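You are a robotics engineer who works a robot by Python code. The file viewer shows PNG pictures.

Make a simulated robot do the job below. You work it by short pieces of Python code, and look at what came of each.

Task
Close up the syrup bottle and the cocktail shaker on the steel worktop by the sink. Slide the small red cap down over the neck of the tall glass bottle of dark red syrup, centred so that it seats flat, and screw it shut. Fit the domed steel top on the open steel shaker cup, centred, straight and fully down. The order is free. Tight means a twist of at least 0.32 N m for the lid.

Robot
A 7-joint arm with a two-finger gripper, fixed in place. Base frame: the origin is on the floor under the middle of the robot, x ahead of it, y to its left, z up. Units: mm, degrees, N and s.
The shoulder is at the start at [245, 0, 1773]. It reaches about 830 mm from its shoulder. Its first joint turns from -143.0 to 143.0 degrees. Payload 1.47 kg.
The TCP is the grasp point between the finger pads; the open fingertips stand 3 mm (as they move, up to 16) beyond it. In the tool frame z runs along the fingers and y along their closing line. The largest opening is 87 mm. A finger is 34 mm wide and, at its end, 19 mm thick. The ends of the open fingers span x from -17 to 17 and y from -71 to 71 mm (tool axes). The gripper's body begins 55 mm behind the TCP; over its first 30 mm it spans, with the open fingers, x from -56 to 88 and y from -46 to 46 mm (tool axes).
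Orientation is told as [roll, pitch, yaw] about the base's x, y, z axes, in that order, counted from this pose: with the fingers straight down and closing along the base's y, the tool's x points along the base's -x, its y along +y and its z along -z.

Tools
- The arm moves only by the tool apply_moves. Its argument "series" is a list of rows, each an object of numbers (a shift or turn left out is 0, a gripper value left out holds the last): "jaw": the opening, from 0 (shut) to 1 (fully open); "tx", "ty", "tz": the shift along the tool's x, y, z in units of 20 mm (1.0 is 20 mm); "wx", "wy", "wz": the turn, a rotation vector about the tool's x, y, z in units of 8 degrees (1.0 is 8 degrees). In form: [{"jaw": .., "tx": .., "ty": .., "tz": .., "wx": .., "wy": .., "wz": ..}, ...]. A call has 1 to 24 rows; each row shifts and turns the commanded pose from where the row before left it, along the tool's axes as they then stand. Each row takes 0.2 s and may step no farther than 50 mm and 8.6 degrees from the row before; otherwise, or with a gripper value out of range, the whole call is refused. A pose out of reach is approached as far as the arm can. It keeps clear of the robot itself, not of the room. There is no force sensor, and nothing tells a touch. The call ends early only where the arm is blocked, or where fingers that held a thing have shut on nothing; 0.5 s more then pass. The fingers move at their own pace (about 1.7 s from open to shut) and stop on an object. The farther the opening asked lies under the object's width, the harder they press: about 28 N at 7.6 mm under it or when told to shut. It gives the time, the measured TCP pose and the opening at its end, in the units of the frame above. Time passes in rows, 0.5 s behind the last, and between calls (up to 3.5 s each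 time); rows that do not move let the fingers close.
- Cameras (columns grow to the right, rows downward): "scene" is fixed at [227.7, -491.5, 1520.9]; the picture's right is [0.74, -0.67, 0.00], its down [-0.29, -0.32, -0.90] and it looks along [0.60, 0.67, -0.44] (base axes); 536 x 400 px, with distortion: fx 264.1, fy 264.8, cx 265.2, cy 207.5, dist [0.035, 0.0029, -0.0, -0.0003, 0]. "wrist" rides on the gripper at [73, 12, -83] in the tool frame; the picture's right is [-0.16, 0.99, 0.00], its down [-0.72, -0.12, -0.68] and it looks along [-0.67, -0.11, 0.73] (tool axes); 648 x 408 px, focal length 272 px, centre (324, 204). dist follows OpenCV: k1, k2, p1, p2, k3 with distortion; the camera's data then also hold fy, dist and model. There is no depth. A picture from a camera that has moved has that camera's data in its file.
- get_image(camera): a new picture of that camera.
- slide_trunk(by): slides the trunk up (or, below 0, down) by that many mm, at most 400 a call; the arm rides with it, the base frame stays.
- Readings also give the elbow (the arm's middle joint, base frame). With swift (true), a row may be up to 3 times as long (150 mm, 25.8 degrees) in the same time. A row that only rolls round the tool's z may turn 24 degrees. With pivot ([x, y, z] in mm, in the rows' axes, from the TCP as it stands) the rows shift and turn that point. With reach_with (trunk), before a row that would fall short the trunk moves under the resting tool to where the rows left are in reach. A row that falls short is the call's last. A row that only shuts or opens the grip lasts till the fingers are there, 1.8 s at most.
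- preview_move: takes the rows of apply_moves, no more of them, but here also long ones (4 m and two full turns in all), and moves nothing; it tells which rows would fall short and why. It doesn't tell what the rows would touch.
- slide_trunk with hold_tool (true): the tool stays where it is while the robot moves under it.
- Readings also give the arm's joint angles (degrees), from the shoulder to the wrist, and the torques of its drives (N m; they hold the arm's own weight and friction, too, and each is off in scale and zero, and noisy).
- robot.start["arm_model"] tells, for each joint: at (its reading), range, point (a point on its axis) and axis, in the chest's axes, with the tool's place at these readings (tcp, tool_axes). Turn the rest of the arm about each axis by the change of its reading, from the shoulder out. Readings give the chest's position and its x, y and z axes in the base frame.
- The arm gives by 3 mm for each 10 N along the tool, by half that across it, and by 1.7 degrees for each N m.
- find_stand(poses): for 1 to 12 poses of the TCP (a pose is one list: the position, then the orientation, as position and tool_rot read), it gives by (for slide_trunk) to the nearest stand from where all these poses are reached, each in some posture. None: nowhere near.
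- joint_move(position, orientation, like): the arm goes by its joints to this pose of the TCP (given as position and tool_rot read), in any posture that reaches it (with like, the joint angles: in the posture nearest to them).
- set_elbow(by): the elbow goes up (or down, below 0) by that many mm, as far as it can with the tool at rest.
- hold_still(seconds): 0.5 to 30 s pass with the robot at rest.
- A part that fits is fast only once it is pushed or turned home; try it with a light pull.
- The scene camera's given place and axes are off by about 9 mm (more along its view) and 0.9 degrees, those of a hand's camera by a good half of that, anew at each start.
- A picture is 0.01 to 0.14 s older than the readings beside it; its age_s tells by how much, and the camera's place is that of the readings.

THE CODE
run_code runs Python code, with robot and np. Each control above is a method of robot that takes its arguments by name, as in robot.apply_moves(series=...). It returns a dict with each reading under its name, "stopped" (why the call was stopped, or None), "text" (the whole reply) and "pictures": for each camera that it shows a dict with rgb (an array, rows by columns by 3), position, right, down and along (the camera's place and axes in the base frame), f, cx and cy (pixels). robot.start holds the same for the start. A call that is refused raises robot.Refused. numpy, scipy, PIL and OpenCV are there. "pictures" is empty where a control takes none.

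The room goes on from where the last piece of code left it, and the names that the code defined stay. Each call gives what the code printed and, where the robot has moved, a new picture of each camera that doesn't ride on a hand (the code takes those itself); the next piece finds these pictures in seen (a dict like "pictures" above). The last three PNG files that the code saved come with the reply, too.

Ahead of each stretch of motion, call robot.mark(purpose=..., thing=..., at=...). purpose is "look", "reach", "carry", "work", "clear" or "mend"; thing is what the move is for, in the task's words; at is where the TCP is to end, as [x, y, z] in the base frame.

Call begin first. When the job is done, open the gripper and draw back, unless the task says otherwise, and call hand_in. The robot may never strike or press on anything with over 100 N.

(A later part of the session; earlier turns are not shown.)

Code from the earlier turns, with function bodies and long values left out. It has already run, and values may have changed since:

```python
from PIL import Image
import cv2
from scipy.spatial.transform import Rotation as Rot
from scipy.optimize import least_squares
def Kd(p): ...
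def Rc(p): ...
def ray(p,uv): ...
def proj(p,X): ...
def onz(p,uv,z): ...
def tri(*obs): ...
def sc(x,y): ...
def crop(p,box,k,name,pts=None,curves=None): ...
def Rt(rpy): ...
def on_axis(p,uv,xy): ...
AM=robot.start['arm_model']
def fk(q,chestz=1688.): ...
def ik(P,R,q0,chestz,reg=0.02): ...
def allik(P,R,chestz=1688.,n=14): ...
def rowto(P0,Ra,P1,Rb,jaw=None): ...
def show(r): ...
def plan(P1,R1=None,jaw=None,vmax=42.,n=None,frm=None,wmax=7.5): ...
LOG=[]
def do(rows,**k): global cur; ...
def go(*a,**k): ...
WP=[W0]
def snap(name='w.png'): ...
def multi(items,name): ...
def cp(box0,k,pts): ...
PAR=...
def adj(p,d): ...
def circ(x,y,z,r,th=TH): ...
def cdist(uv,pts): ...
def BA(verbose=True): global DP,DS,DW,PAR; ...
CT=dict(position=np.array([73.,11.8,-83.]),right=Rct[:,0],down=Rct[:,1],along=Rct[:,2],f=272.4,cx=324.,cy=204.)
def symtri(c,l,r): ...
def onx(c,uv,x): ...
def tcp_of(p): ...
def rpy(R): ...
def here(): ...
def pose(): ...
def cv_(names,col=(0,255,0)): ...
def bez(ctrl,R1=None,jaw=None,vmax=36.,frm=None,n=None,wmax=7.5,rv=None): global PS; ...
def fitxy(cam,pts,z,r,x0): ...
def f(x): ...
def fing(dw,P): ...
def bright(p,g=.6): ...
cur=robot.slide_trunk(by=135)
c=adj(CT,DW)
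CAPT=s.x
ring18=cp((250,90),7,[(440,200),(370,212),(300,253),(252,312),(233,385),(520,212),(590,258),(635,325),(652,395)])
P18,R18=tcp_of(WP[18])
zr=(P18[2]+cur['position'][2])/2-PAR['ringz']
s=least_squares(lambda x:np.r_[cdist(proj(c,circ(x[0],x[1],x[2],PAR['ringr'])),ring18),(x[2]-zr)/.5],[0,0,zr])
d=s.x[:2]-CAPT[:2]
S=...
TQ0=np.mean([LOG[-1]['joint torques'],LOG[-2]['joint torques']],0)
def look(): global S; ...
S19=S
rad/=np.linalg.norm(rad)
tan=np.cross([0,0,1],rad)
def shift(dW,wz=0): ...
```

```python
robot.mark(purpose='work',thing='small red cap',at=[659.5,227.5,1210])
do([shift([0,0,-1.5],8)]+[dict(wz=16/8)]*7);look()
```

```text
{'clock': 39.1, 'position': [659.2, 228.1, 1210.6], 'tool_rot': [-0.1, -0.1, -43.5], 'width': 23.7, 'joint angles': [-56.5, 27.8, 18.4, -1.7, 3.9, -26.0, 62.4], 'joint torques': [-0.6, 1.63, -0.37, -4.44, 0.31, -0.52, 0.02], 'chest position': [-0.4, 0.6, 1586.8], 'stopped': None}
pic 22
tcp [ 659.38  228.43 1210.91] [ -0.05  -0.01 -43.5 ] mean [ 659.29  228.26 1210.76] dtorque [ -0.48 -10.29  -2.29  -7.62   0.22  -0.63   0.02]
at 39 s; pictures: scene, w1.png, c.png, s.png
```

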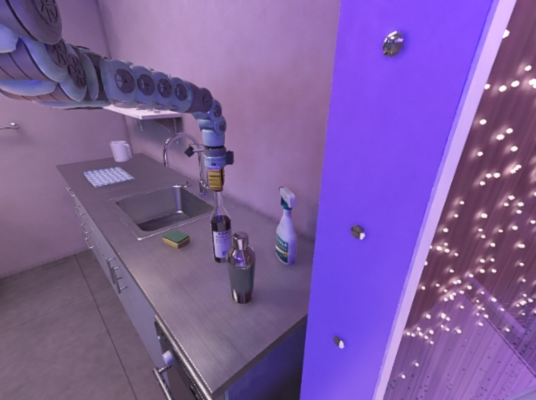

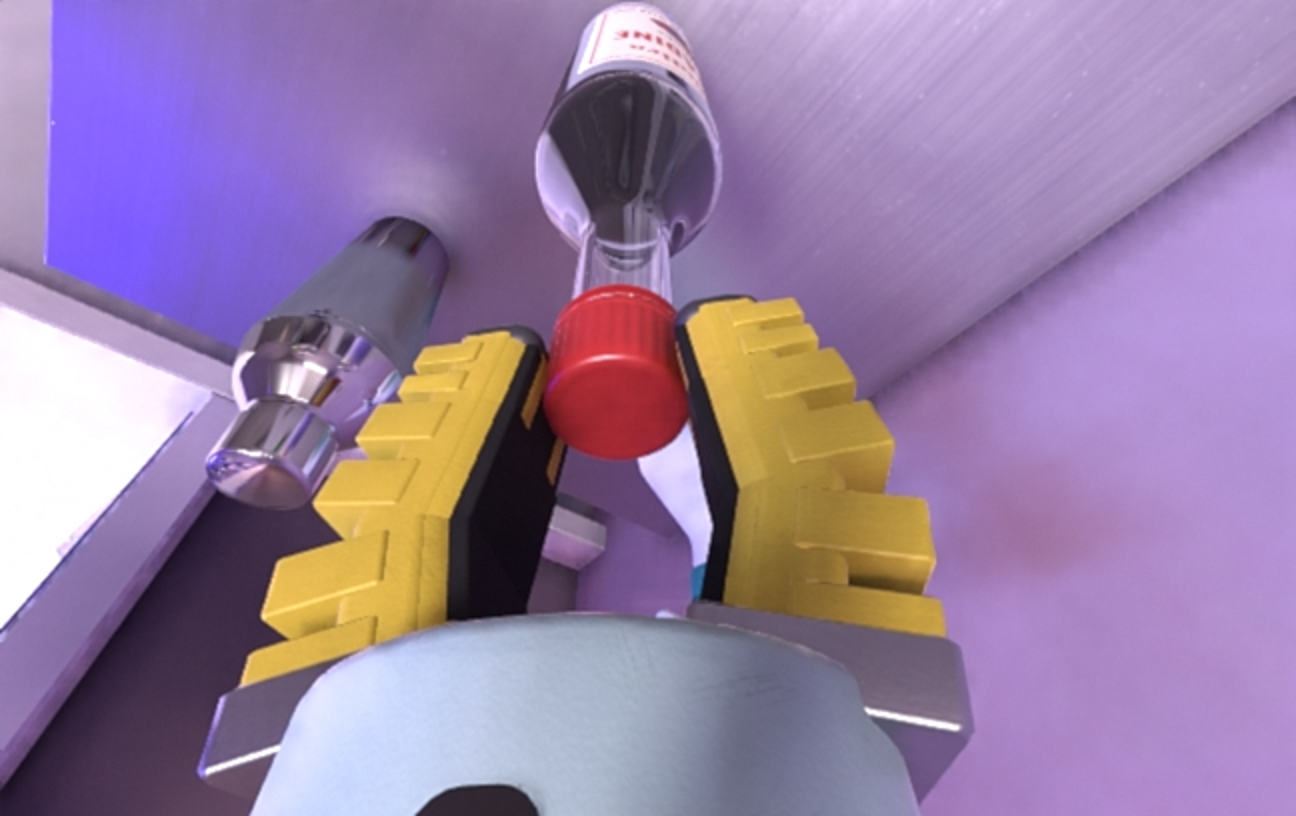

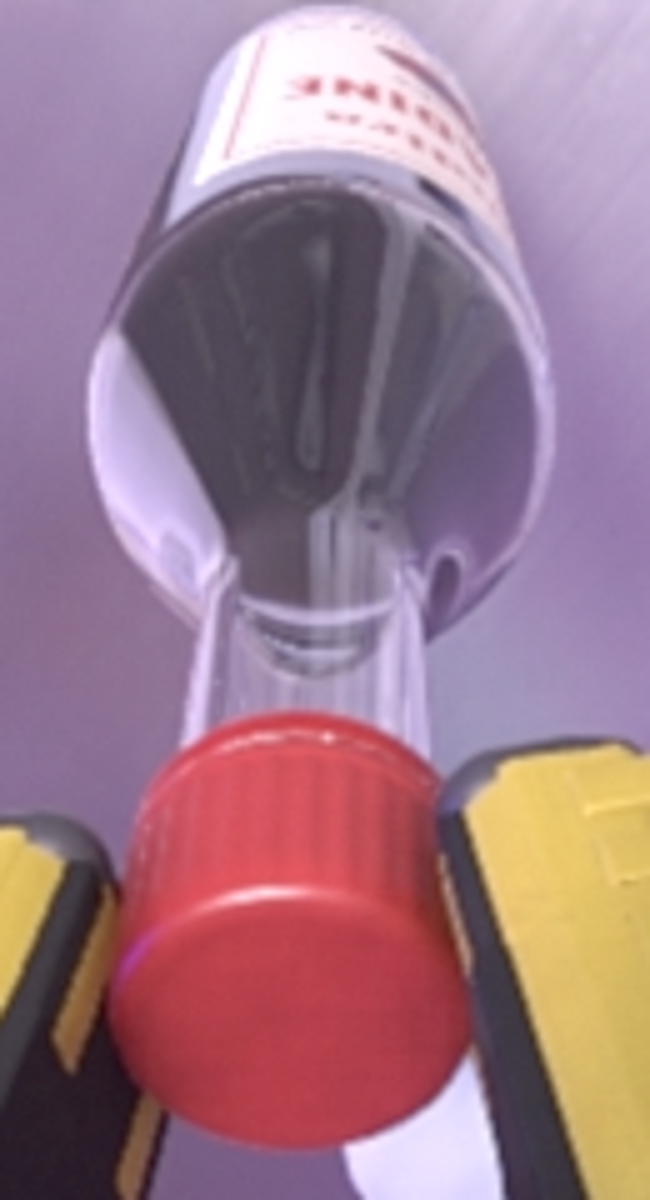

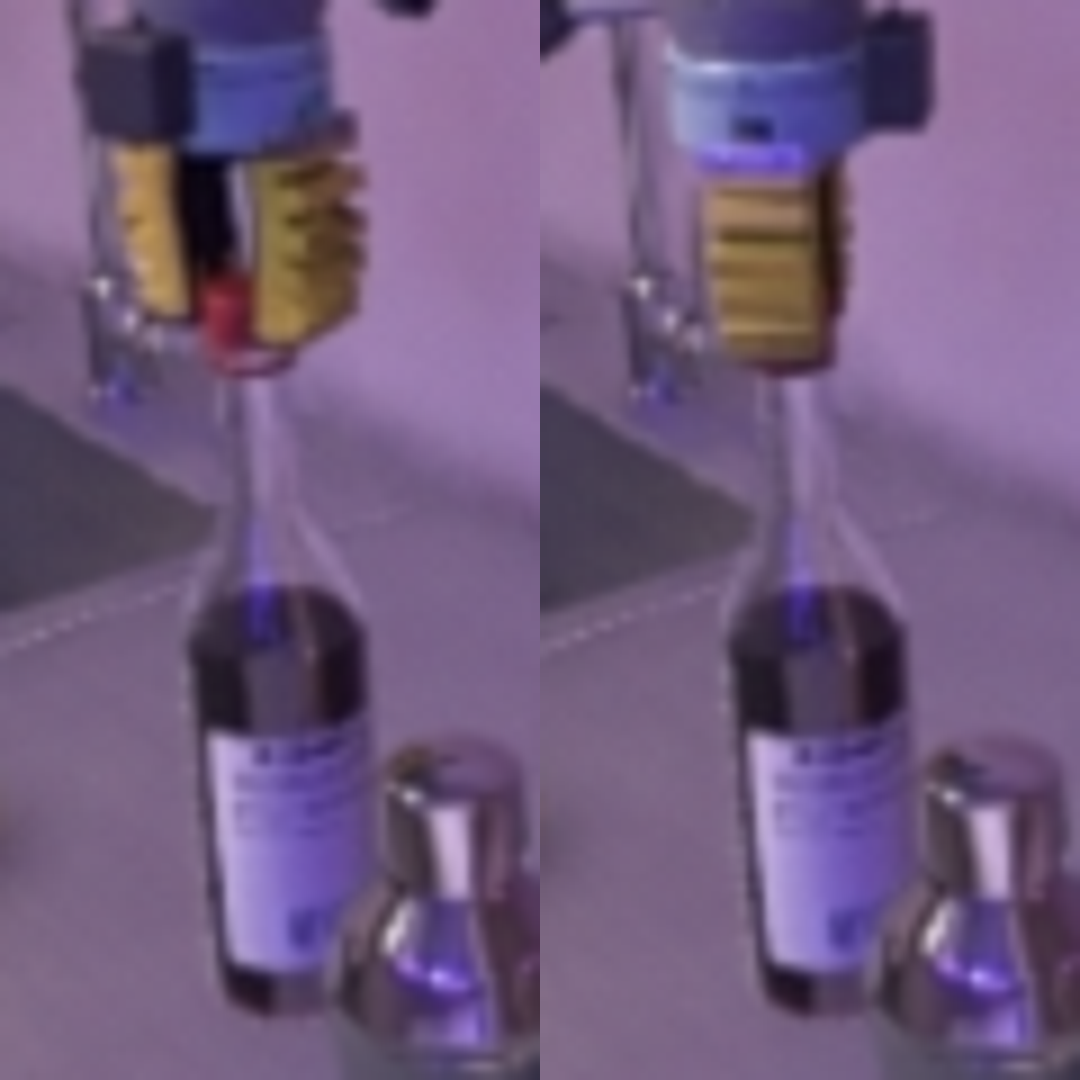

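```python
print('j7 baseline',np.mean([l['joint torques'][6] for l in LOG[:-2]]),np.std([l['joint torques'][6] for l in LOG[:-2]]))
robot.mark(purpose='work',thing='small red cap',at=[659.5,227.5,1209.5])
turned=240
while cur['joint angles'][6]<147:
    do([shift([0,0,-.35],8),dict(wz=12/8)]);turned+=20
    if cur['stopped'] or cur['joint torques'][6]>.14: break
print(turned);look()
```

```text
j7 baseline -0.034444444444444444 0.04474895681244949
{'clock': 39.9, 'position': [659.6, 227.6, 1210.8], 'tool_rot': [0.0, -0.2, -63.4], 'width': 23.3, 'joint angles': [-56.8, 27.8, 18.7, -1.7, 4.0, -26.0, 82.1], 'joint torques': [0.19, 1.52, 0.53, -3.66, 0.12, 0.7, 0.14], 'chest position': [-0.5, 0.6, 1586.8], 'stopped': None}
{'clock': 40.7, 'position': [659.9, 227.7, 1210.9], 'tool_rot': [0.2, 0.0, -83.7], 'width': 22.4, 'joint angles': [-57.1, 27.9, 18.9, -1.8, 3.9, -25.8, 102.3], 'joint torques': [0.24, 0.12, 0.4, -5.97, 0.13, -1.75, 0.1], 'chest position': [-0.4, 0.6, 1586.7], 'stopped': None}
{'clock': 41.6, 'position': [661.2, 228.1, 1211.8], 'tool_rot': [0.2, 0.0, -103.6], 'width': 22.8, 'joint angles': [-56.7, 27.8, 18.6, -1.7, 4.0, -26.0, 122.5], 'joint torques': [0.47, -1.09, 0.56, -6.4, -0.03, -2.01, 0.05], 'chest position': [-0.3, 0.7, 1586.7], 'stopped': None}
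{'clock': 42.3, 'position': [660.9, 227.8, 1211.6], 'tool_rot': [0.3, 0.0, -123.7], 'width': 23.2, 'joint angles': [-56.8, 27.8, 18.7, -1.7, 3.9, -25.9, 142.6], 'joint torques': [-0.23, -0.57, 0.24, -5.03, 0.04, -0.8, 0.17], 'chest position': [-0.4, 0.6, 1586.8], 'stopped': None}
320
pic 23
tcp [ 658.38  227.85 1210.9 ] [   0.15    0.14 -123.8 ] mean [ 659.64  227.82 1211.25] dtorque [ -0.11 -12.49  -1.68  -8.21  -0.05  -0.91   0.17]
at 42 s; pictures: scene, w1.png, c.png, s.png
```

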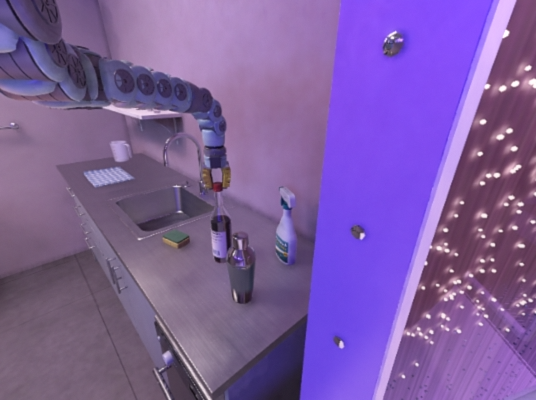

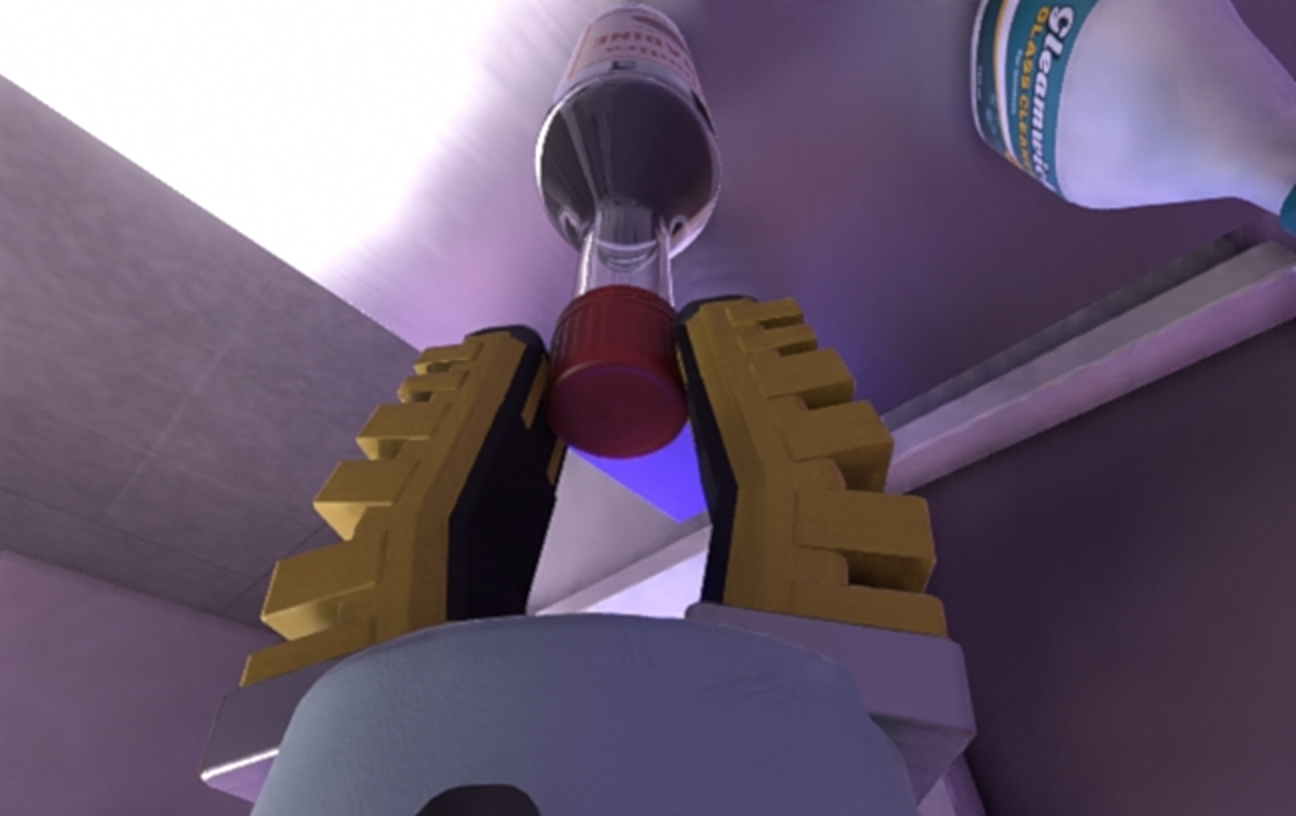

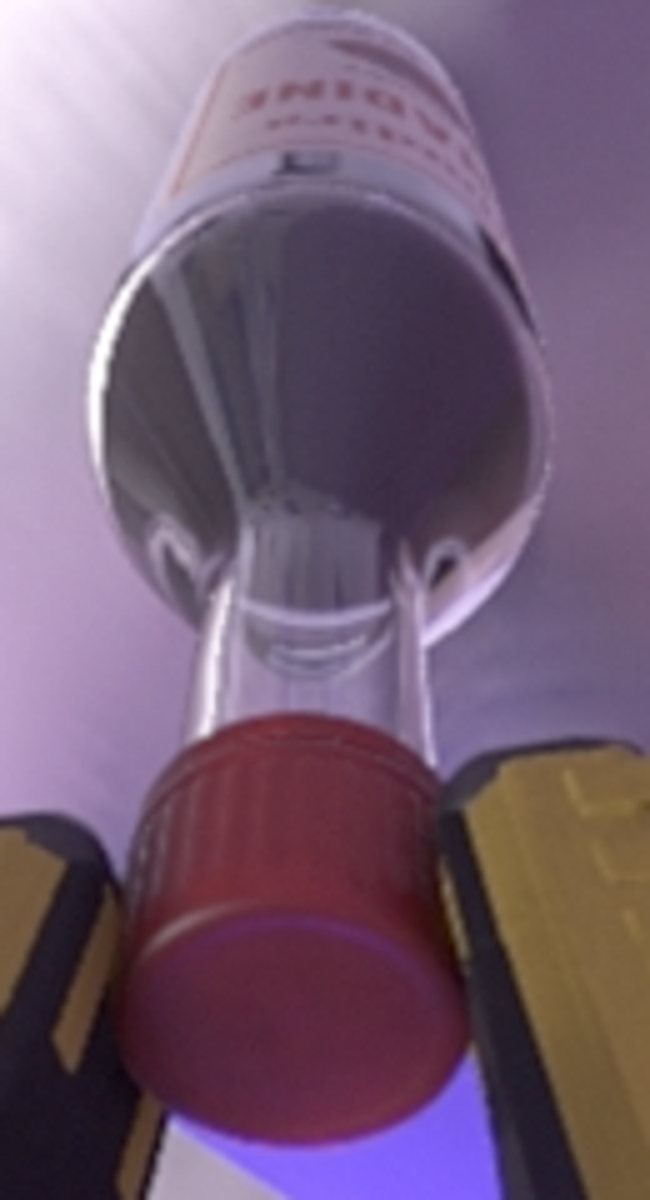

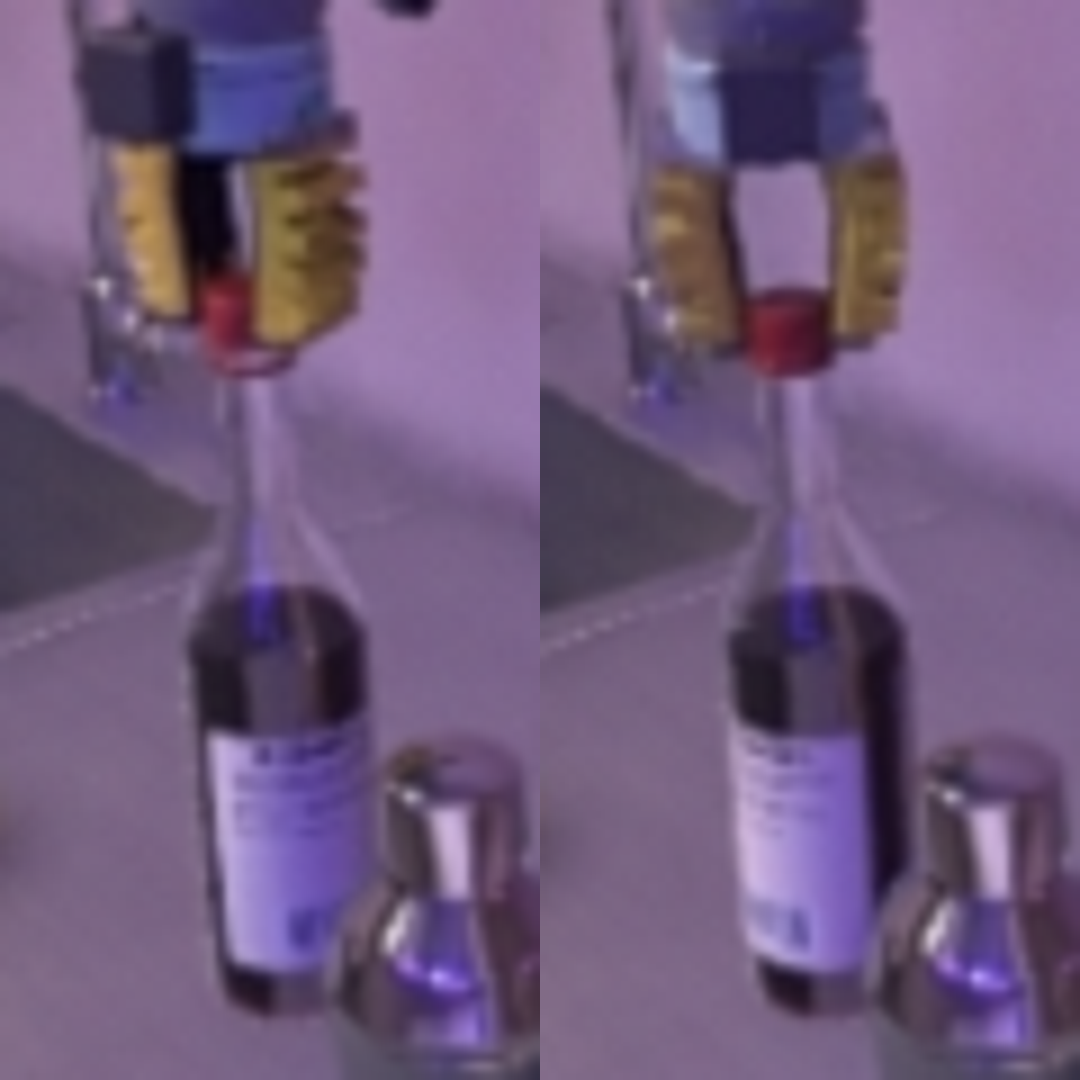

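```python
r=robot.preview_move(series=[dict()]);print([k for k in r])
r=robot.get_image(camera='wrist');print([k for k in r])
for i in range(3):
    r=robot.hold_still(seconds=0.5);show(r)
```

```text
['stopped', 'text', 'every row is in reach', 'pictures']
['stopped', 'text', 'taken', 'pictures']
{'clock': 42.8, 'position': [660.9, 227.8, 1211.6], 'tool_rot': [0.3, 0.0, -123.7], 'width': 23.2, 'joint angles': [-56.8, 27.8, 18.6, -1.7, 3.9, -26.0, 142.6], 'joint torques': [-0.18, -0.06, 0.48, -5.34, 0.06, -0.68, 0.15], 'chest position': [-0.4, 0.6, 1586.8], 'stopped': None}
{'clock': 43.3, 'position': [660.9, 227.8, 1211.6], 'tool_rot': [0.3, 0.0, -123.7], 'width': 23.2, 'joint angles': [-56.8, 27.8, 18.6, -1.7, 3.9, -26.0, 142.6], 'joint torques': [-0.16, -0.04, 0.63, -5.34, 0.1, -0.62, 0.14], 'chest position': [-0.4, 0.6, 1586.8], 'stopped': None}
{'clock': 43.8, 'position': [660.9, 227.8, 1211.6], 'tool_rot': [0.3, 0.0, -123.7], 'width': 23.2, 'joint angles': [-56.8, 27.8, 18.7, -1.7, 3.9, -25.9, 142.6], 'joint torques': [-0.02, -0.22, 0.47, -5.24, 0.1, -0.67, 0.11], 'chest position': [-0.4, 0.6, 1586.8], 'stopped': None}
at 44 s; pictures: scene
```

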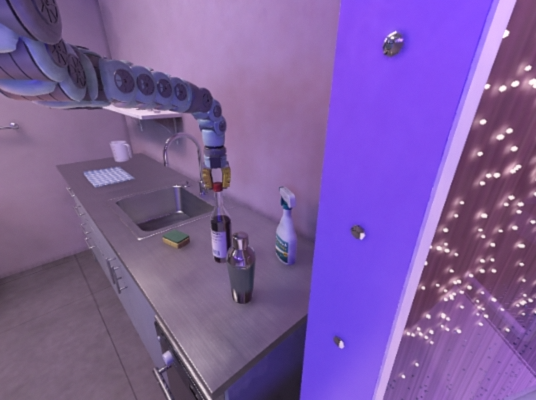

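```python
def jac(q,cz):
    P,R,pts=fk(q,cz);J=np.zeros((6,7))
    for i in range(7):
        d=np.zeros(7);d[i]=.01;P2,R2,_=fk(np.array(q)+d,cz)
        J[:3,i]=(P2-P)/1000/np.radians(.01);J[3:,i]=Rot.from_matrix(R2@R.T).as_rotvec()/np.radians(.01)
    return J,P
nrm=np.linalg.norm(AM['axis'],axis=1)
for i,l in enumerate(LOG):
    J,P=jac(l['joint angles'],l['chest position'][2]);print(i,l['position'],(P-l['position']).round(0),l['joint torques'],'Jz',J[2])
for i in (6,7,8,17,len(LOG)-1):
    l=LOG[i];J,P=jac(l['joint angles'],l['chest position'][2]);print(i);print(J)
```

```text
0 [496.2, 16.4, 1279.5] [ -3. -53. -24.] [0.37, 6.12, 1.15, 1.2, 0.09, 0.04, -0.09] Jz [ 0.    0.66  0.05  0.18 -0.   -0.   -0.  ]
1 [448.7, 160.7, 1238.5] [ 28. -30. -20.] [0.4, 5.83, 2.14, 1.7, 0.08, 0.04, -0.11] Jz [ 0.    0.68  0.11  0.29  0.    0.   -0.  ]
2 [454.9, 154.6, 1027.5] [14. -6. -6.] [0.32, 4.72, 4.19, 2.05, 0.0, 0.03, 0.01] Jz [0.   0.61 0.22 0.34 0.   0.   0.  ]
3 [455.5, 153.8, 982.0] [0. 7. 4.] [-0.02, 4.81, 4.71, 1.98, -0.03, -0.02, -0.03] Jz [ 0.    0.57  0.25  0.32 -0.    0.    0.  ]
4 [570.6, 53.2, 1150.0] [  9. -17.  -9.] [-0.22, 8.67, 4.34, 1.76, -0.07, 0.2, -0.04] Jz [ 0.    0.85  0.2   0.29 -0.    0.    0.  ]
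5 [600.4, 25.4, 1130.6] [ 3.  1. -0.] [0.3, 8.32, 5.6, 2.31, 0.02, 0.07, 0.01] Jz [ 0.    0.86  0.29  0.33 -0.    0.   -0.  ]
6 [602.1, 25.6, 1116.2] [2. 6. 1.] [-0.24, 5.3, 4.42, 1.27, -0.21, 0.72, -0.05] Jz [ 0.    0.85  0.3   0.34 -0.    0.    0.  ]
7 [603.7, 27.3, 1112.4] [0. 4. 2.] [0.15, -5.43, 0.43, -5.9, -0.33, 0.41, 0.03] Jz [ 0.    0.85  0.31  0.35 -0.    0.    0.  ]
8 [600.4, 26.0, 1120.1] [ 3.  1. -0.] [-0.13, 9.73, 5.55, 3.14, -0.02, 0.24, -0.08] Jz [ 0.    0.86  0.29  0.34 -0.    0.01  0.  ]
9 [600.5, 26.8, 1112.7] [3. 3. 2.] [0.01, 10.19, 6.05, 3.68, -0.01, 0.33, 0.0] Jz [0.   0.85 0.3  0.35 0.   0.01 0.  ]
10 [602.4, 24.9, 1167.4] [ 4. -8. -5.] [-0.47, 8.09, 3.82, 2.01, -0.06, 0.06, -0.07] Jz [ 0.    0.91  0.24  0.32 -0.    0.01  0.  ]
11 [460.1, 298.2, 1090.0] [-5.  3. 10.] [0.35, 8.01, 4.72, 2.04, -0.02, 0.0, -0.02] Jz [0.   0.89 0.28 0.43 0.   0.   0.  ]
12 [460.6, 298.6, 928.1] [-21.   4.  28.] [-0.08, 7.28, 4.89, 3.03, -0.05, -0.02, -0.07] Jz [0.   0.84 0.3  0.4  0.   0.   0.  ]
13 [458.6, 299.3, 929.5] [-19.   2.  26.] [0.12, 5.17, 4.69, 0.88, -0.1, 0.14, 0.0] Jz [ 0.    0.83  0.3   0.4   0.   -0.    0.  ]
14 [655.9, 225.6, 1262.8] [-21. -30.  26.] [0.01, 12.08, 1.7, 2.2, 0.07, 0.21, 0.01] Jz [ 0.    1.16  0.11  0.63 -0.    0.    0.  ]
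15 [659.6, 227.6, 1232.8] [-30. -32.  35.] [0.0, 11.52, 2.13, 3.1, 0.07, -0.01, 0.0] Jz [ 0.    1.14  0.1   0.61  0.   -0.    0.  ]
16 [660.6, 227.9, 1215.1] [-34. -35.  41.] [-0.24, 12.32, 1.71, 3.26, 0.11, 0.23, 0.0] Jz [ 0.    1.14  0.09  0.6   0.   -0.    0.  ]
17 [661.3, 228.2, 1214.4] [-36. -37.  39.] [0.25, 2.69, 0.25, -1.0, -0.05, 0.7, -0.12] Jz [ 0.    1.13  0.09  0.59  0.   -0.    0.  ]
18 [661.0, 226.8, 1212.1] [-72. -54.  65.] [-0.01, 2.52, 1.41, -3.45, -0.13, -0.6, 0.03] Jz [0.   0.92 0.04 0.49 0.   0.   0.  ]
19 [659.2, 228.1, 1210.6] [-71. -56.  66.] [-0.6, 1.63, -0.37, -4.44, 0.31, -0.52, 0.02] Jz [ 0.    0.92  0.04  0.49 -0.   -0.   -0.  ]
20 [659.6, 227.6, 1210.8] [-71. -56.  66.] [0.19, 1.52, 0.53, -3.66, 0.12, 0.7, 0.14] Jz [ 0.    0.92  0.04  0.49 -0.    0.    0.  ]
21 [659.9, 227.7, 1210.9] [-71. -56.  66.] [0.24, 0.12, 0.4, -5.97, 0.13, -1.75, 0.1] Jz [ 0.    0.92  0.04  0.49 -0.    0.    0.  ]
22 [661.2, 228.1, 1211.8] [-73. -56.  65.] [0.47, -1.09, 0.56, -6.4, -0.03, -2.01, 0.05] Jz [ 0.    0.92  0.04  0.49 -0.    0.    0.  ]
23 [660.9, 227.8, 1211.6] [-72. -56.  65.] [-0.23, -0.57, 0.24, -5.03, 0.04, -0.8, 0.17] Jz [ 0.    0.92  0.04  0.49 -0.    0.    0.  ]
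6
[[ 0.03  0.87  0.33  0.33 -0.1   0.5   0.  ]
 [-0.36  0.64 -0.61  0.55  0.23  0.22  0.  ]
 [ 0.    0.85  0.3   0.34 -0.    0.    0.  ]
 [-0.    1.77 -1.54  0.4   0.9   1.22  0.01]
 [ 0.   -2.42 -1.12 -2.29  0.4  -2.74  0.  ]
 [-1.    0.   -0.6   3.26  0.17  0.   -1.  ]]
7
[[ 0.03  0.88  0.34  0.35 -0.1   0.5   0.  ]
 [-0.36  0.65 -0.61  0.56  0.24  0.22  0.  ]
 [ 0.    0.85  0.31  0.35 -0.    0.    0.  ]
 [-0.    1.79 -1.53  0.44  0.91  1.18  0.01]
 [ 0.   -2.41 -1.14 -2.3   0.39 -2.76  0.  ]
 [-1.   -0.   -0.6   3.24  0.15  0.   -1.  ]]
8
[[ 0.03  0.88  0.31  0.31 -0.11  0.5   0.  ]
 [-0.36  0.61 -0.61  0.54  0.23  0.23  0.  ]
 [ 0.    0.86  0.29  0.34 -0.    0.01  0.  ]
 [-0.    1.71 -1.57  0.35  0.89  1.25  0.01]
 [ 0.   -2.47 -1.09 -2.28  0.41 -2.73  0.  ]
 [-1.    0.   -0.59  3.27  0.19  0.   -1.  ]]
17
[[ 0.19  0.51  0.37  0.8  -0.11  0.49 -0.  ]
 [-0.38  0.52 -0.65  0.46  0.23  0.24 -0.  ]
 [ 0.    1.13  0.09  0.59  0.   -0.    0.  ]
 [-0.    2.15 -0.57  1.6   0.89  1.29 -0.01]
 [ 0.   -2.09 -0.59 -3.61  0.42 -2.71 -0.  ]
 [-1.   -0.   -1.82  0.66  0.16 -0.01 -1.  ]]
23
[[ 0.17  0.36  0.23  1.06 -0.08  0.52  0.  ]
 [-0.34  0.55 -0.54  0.41  0.24  0.18 -0.  ]
 [ 0.    0.92  0.04  0.49 -0.    0.    0.  ]
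 [ 0.    2.51 -0.13  1.34  0.93  0.97  0.01]
 [-0.   -1.64 -0.19 -3.76  0.31 -2.84 -0.  ]
 [-1.   -0.   -1.99  0.28 -0.21  0.01 -1.  ]]
at 44 s; pictures: none, as the robot has not moved
```

```python
CC=adj(CT,DW)
def unwrap(p,r,zs,angs,cxy=(0,0),tilt=True):
    P,R=tcp_of(p); up=R.T@np.array([0,0,-1.]); up=up/up[2] if tilt else np.array([0,0,1.])
    A,Z=np.meshgrid(np.radians(angs),zs)
    X=np.stack([cxy[0]+r*np.cos(A)+up[0]*Z,cxy[1]+r*np.sin(A)+up[1]*Z,Z],-1).reshape(-1,3)
    uv=proj(CC,X).reshape(*A.shape,2).astype(np.float32)
    return cv2.remap(p['rgb'],uv[...,0],uv[...,1],cv2.INTER_CUBIC)
def norm(im):
    g=im.astype(float).mean(2);lo,hi=np.percentile(g,[1,99]);return np.clip((g-lo)/(hi-lo)*255,0,255).astype(np.uint8)
ANG=np.arange(-42,68,.1)
def strips(ids,name='u.png'):
    o=[]
    for i in ids:
        a=norm(unwrap(WP[i],36.4,np.arange(265,160,-.6),ANG)); b=norm(unwrap(WP[i],15.8,np.arange(15,4,-.2),ANG,CAPT[:2],False))
        im=np.vstack([a,b,np.zeros((8,len(ANG)),np.uint8)]); im[-8:,20::100]=255; o.append(im)
    Image.fromarray(np.vstack(o)).save(name)
strips([16,21,22,23])
```

```text
at 44 s; pictures: u.png
```

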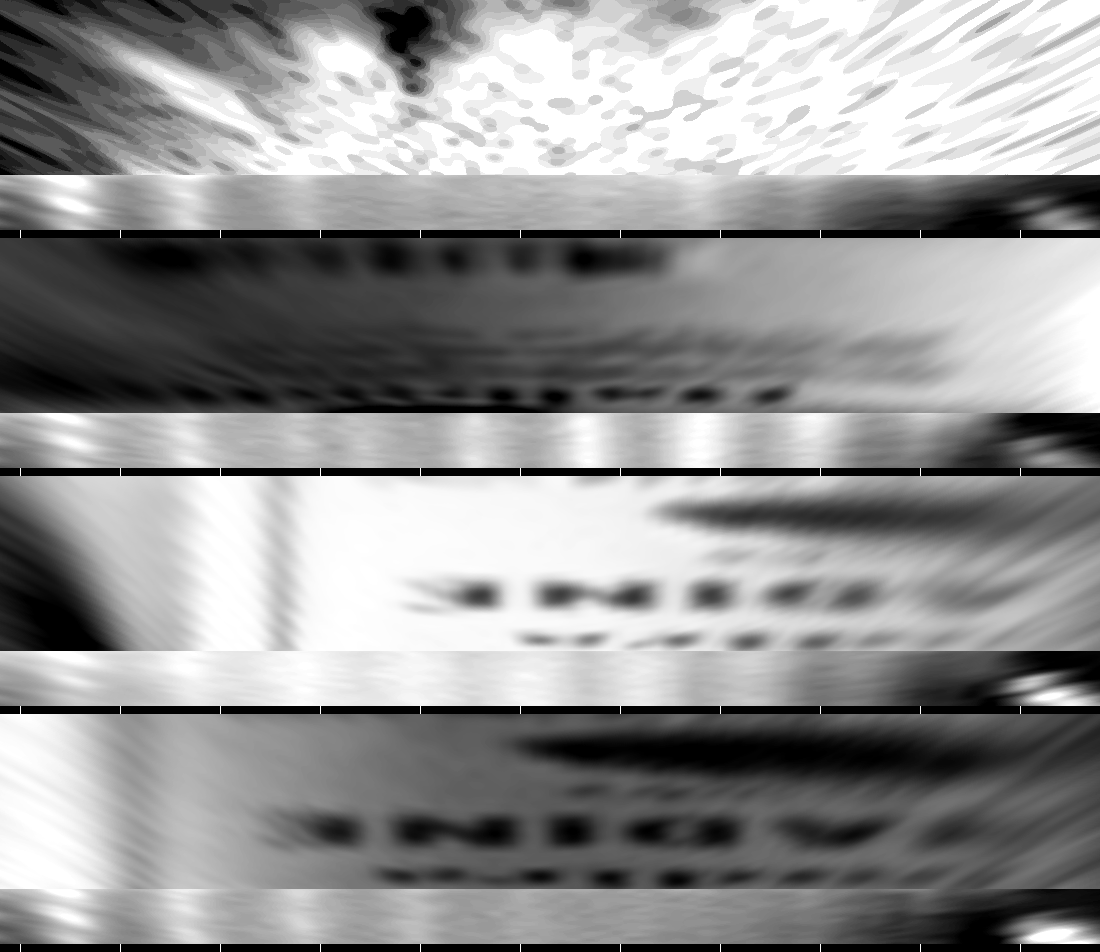

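```python
robot.mark(purpose='work',thing='small red cap',at=[659.5,227.5,1210.5])
do([shift([0,0,-2.5]),shift([0,0,-2.5])]);look();strips([22,23,len(WP)-1])
```

```text
{'clock': 44.5, 'position': [660.5, 227.7, 1210.6], 'tool_rot': [0.3, 0.0, -123.8], 'width': 23.9, 'joint angles': [-56.2, 27.6, 18.3, -1.5, 4.1, -26.0, 142.9], 'joint torques': [0.45, -9.17, 0.24, -10.71, 0.12, 1.1, 0.09], 'chest position': [1.1, 0.7, 1588.4], 'stopped': None}
pic 24
tcp [ 659.05  229.48 1210.96] [   0.2     0.08 -123.96] mean [ 659.77  228.59 1210.78] dtorque [  0.57 -21.09  -1.68 -13.89   0.03   0.99   0.09]
at 45 s; pictures: scene, c.png, s.png, u.png
```

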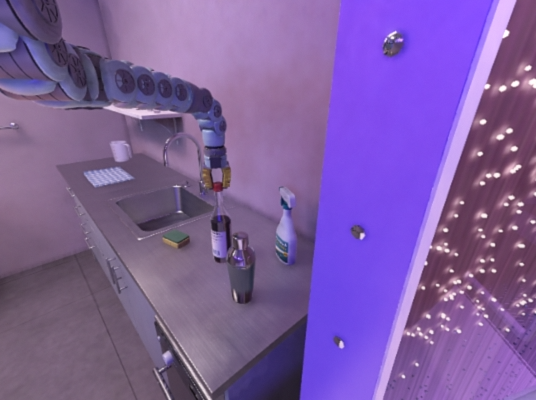

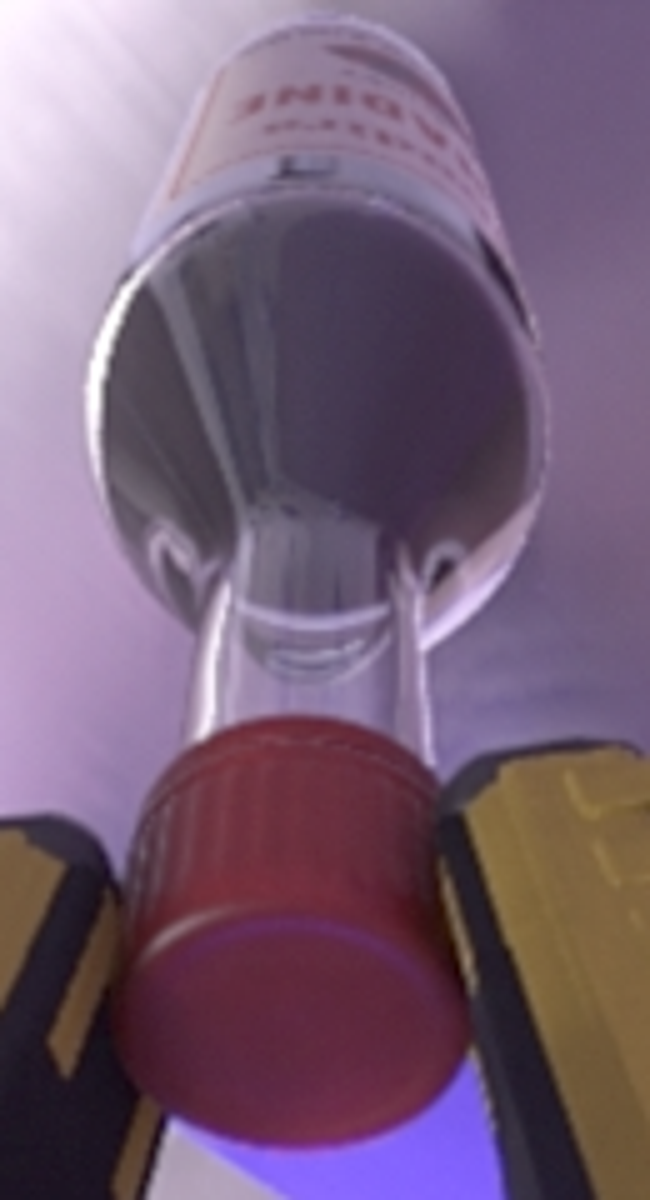

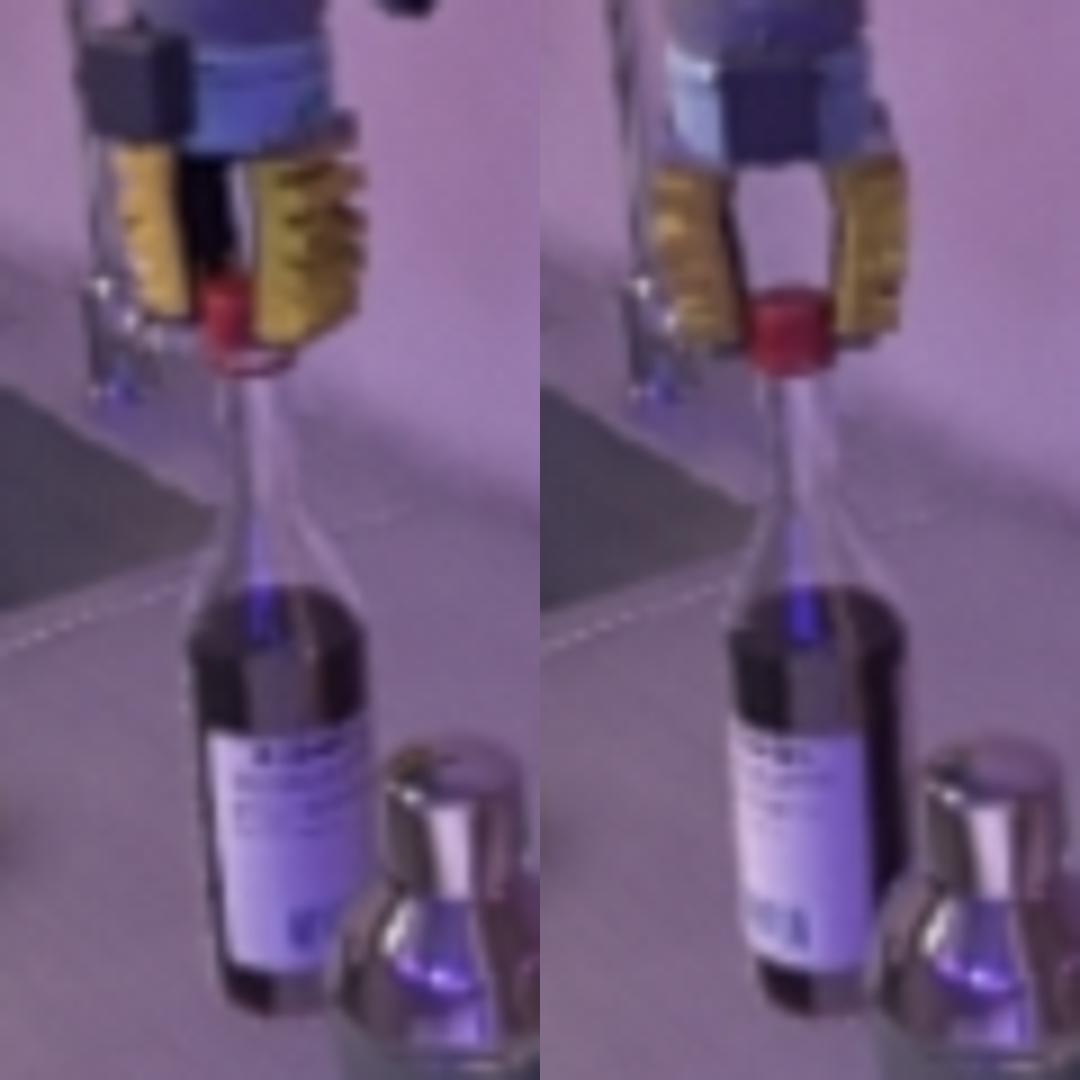

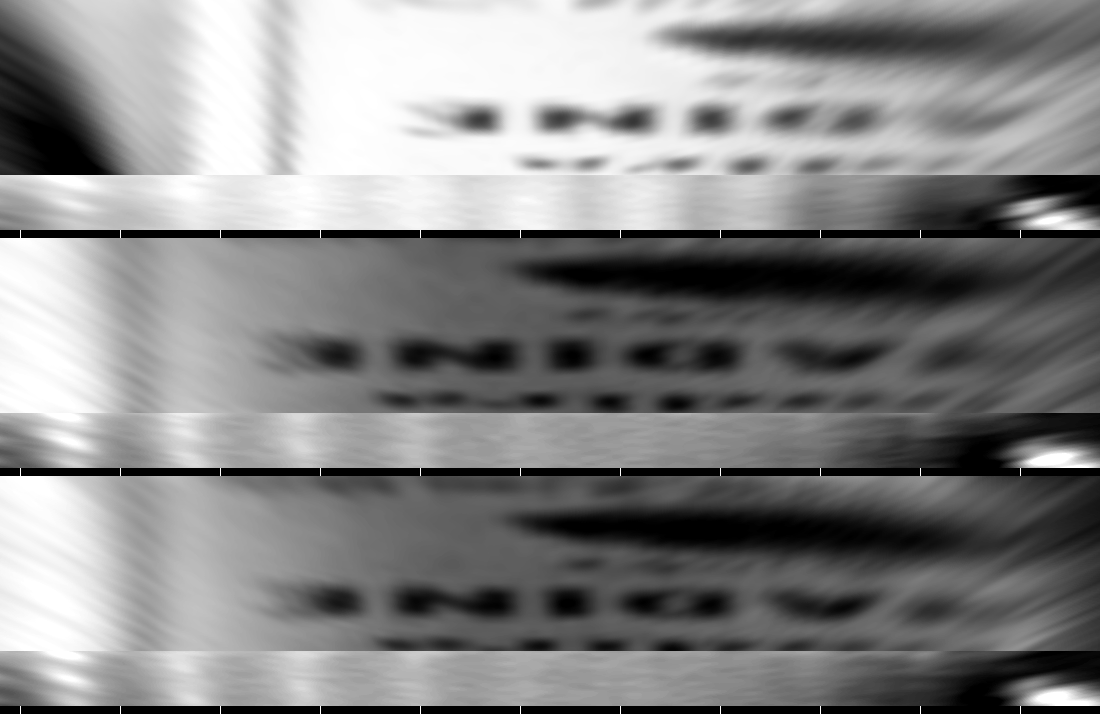

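```python
robot.mark(purpose='work',thing='small red cap',at=[659.5,227.5,1210.5])
do([shift(np.r_[0,0,-2.5]-.4*rad+.1*tan),shift(np.r_[0,0,-2.5]-.4*rad+.1*tan),dict(wz=3/8),dict(wz=3/8)]);look();strips([22,23,len(WP)-1])
```

```text
{'clock': 45.8, 'position': [661.2, 231.4, 1208.1], 'tool_rot': [0.0, 0.3, -129.6], 'width': 29.2, 'joint angles': [-55.2, 27.5, 17.6, -1.5, 4.7, -26.0, 148.9], 'joint torques': [1.2, -16.7, 0.91, -16.08, -0.24, 0.09, 0.13], 'chest position': [1.3, 0.9, 1588.3], 'stopped': None}
pic 25
tcp [ 661.77  231.33 1208.97] [  -0.09    0.42 -129.6 ] mean [ 661.49  231.36 1208.54] dtorque [  1.32 -28.62  -1.01 -19.26  -0.33  -0.02   0.13]
at 46 s; pictures: scene, c.png, s.png, u.png
```

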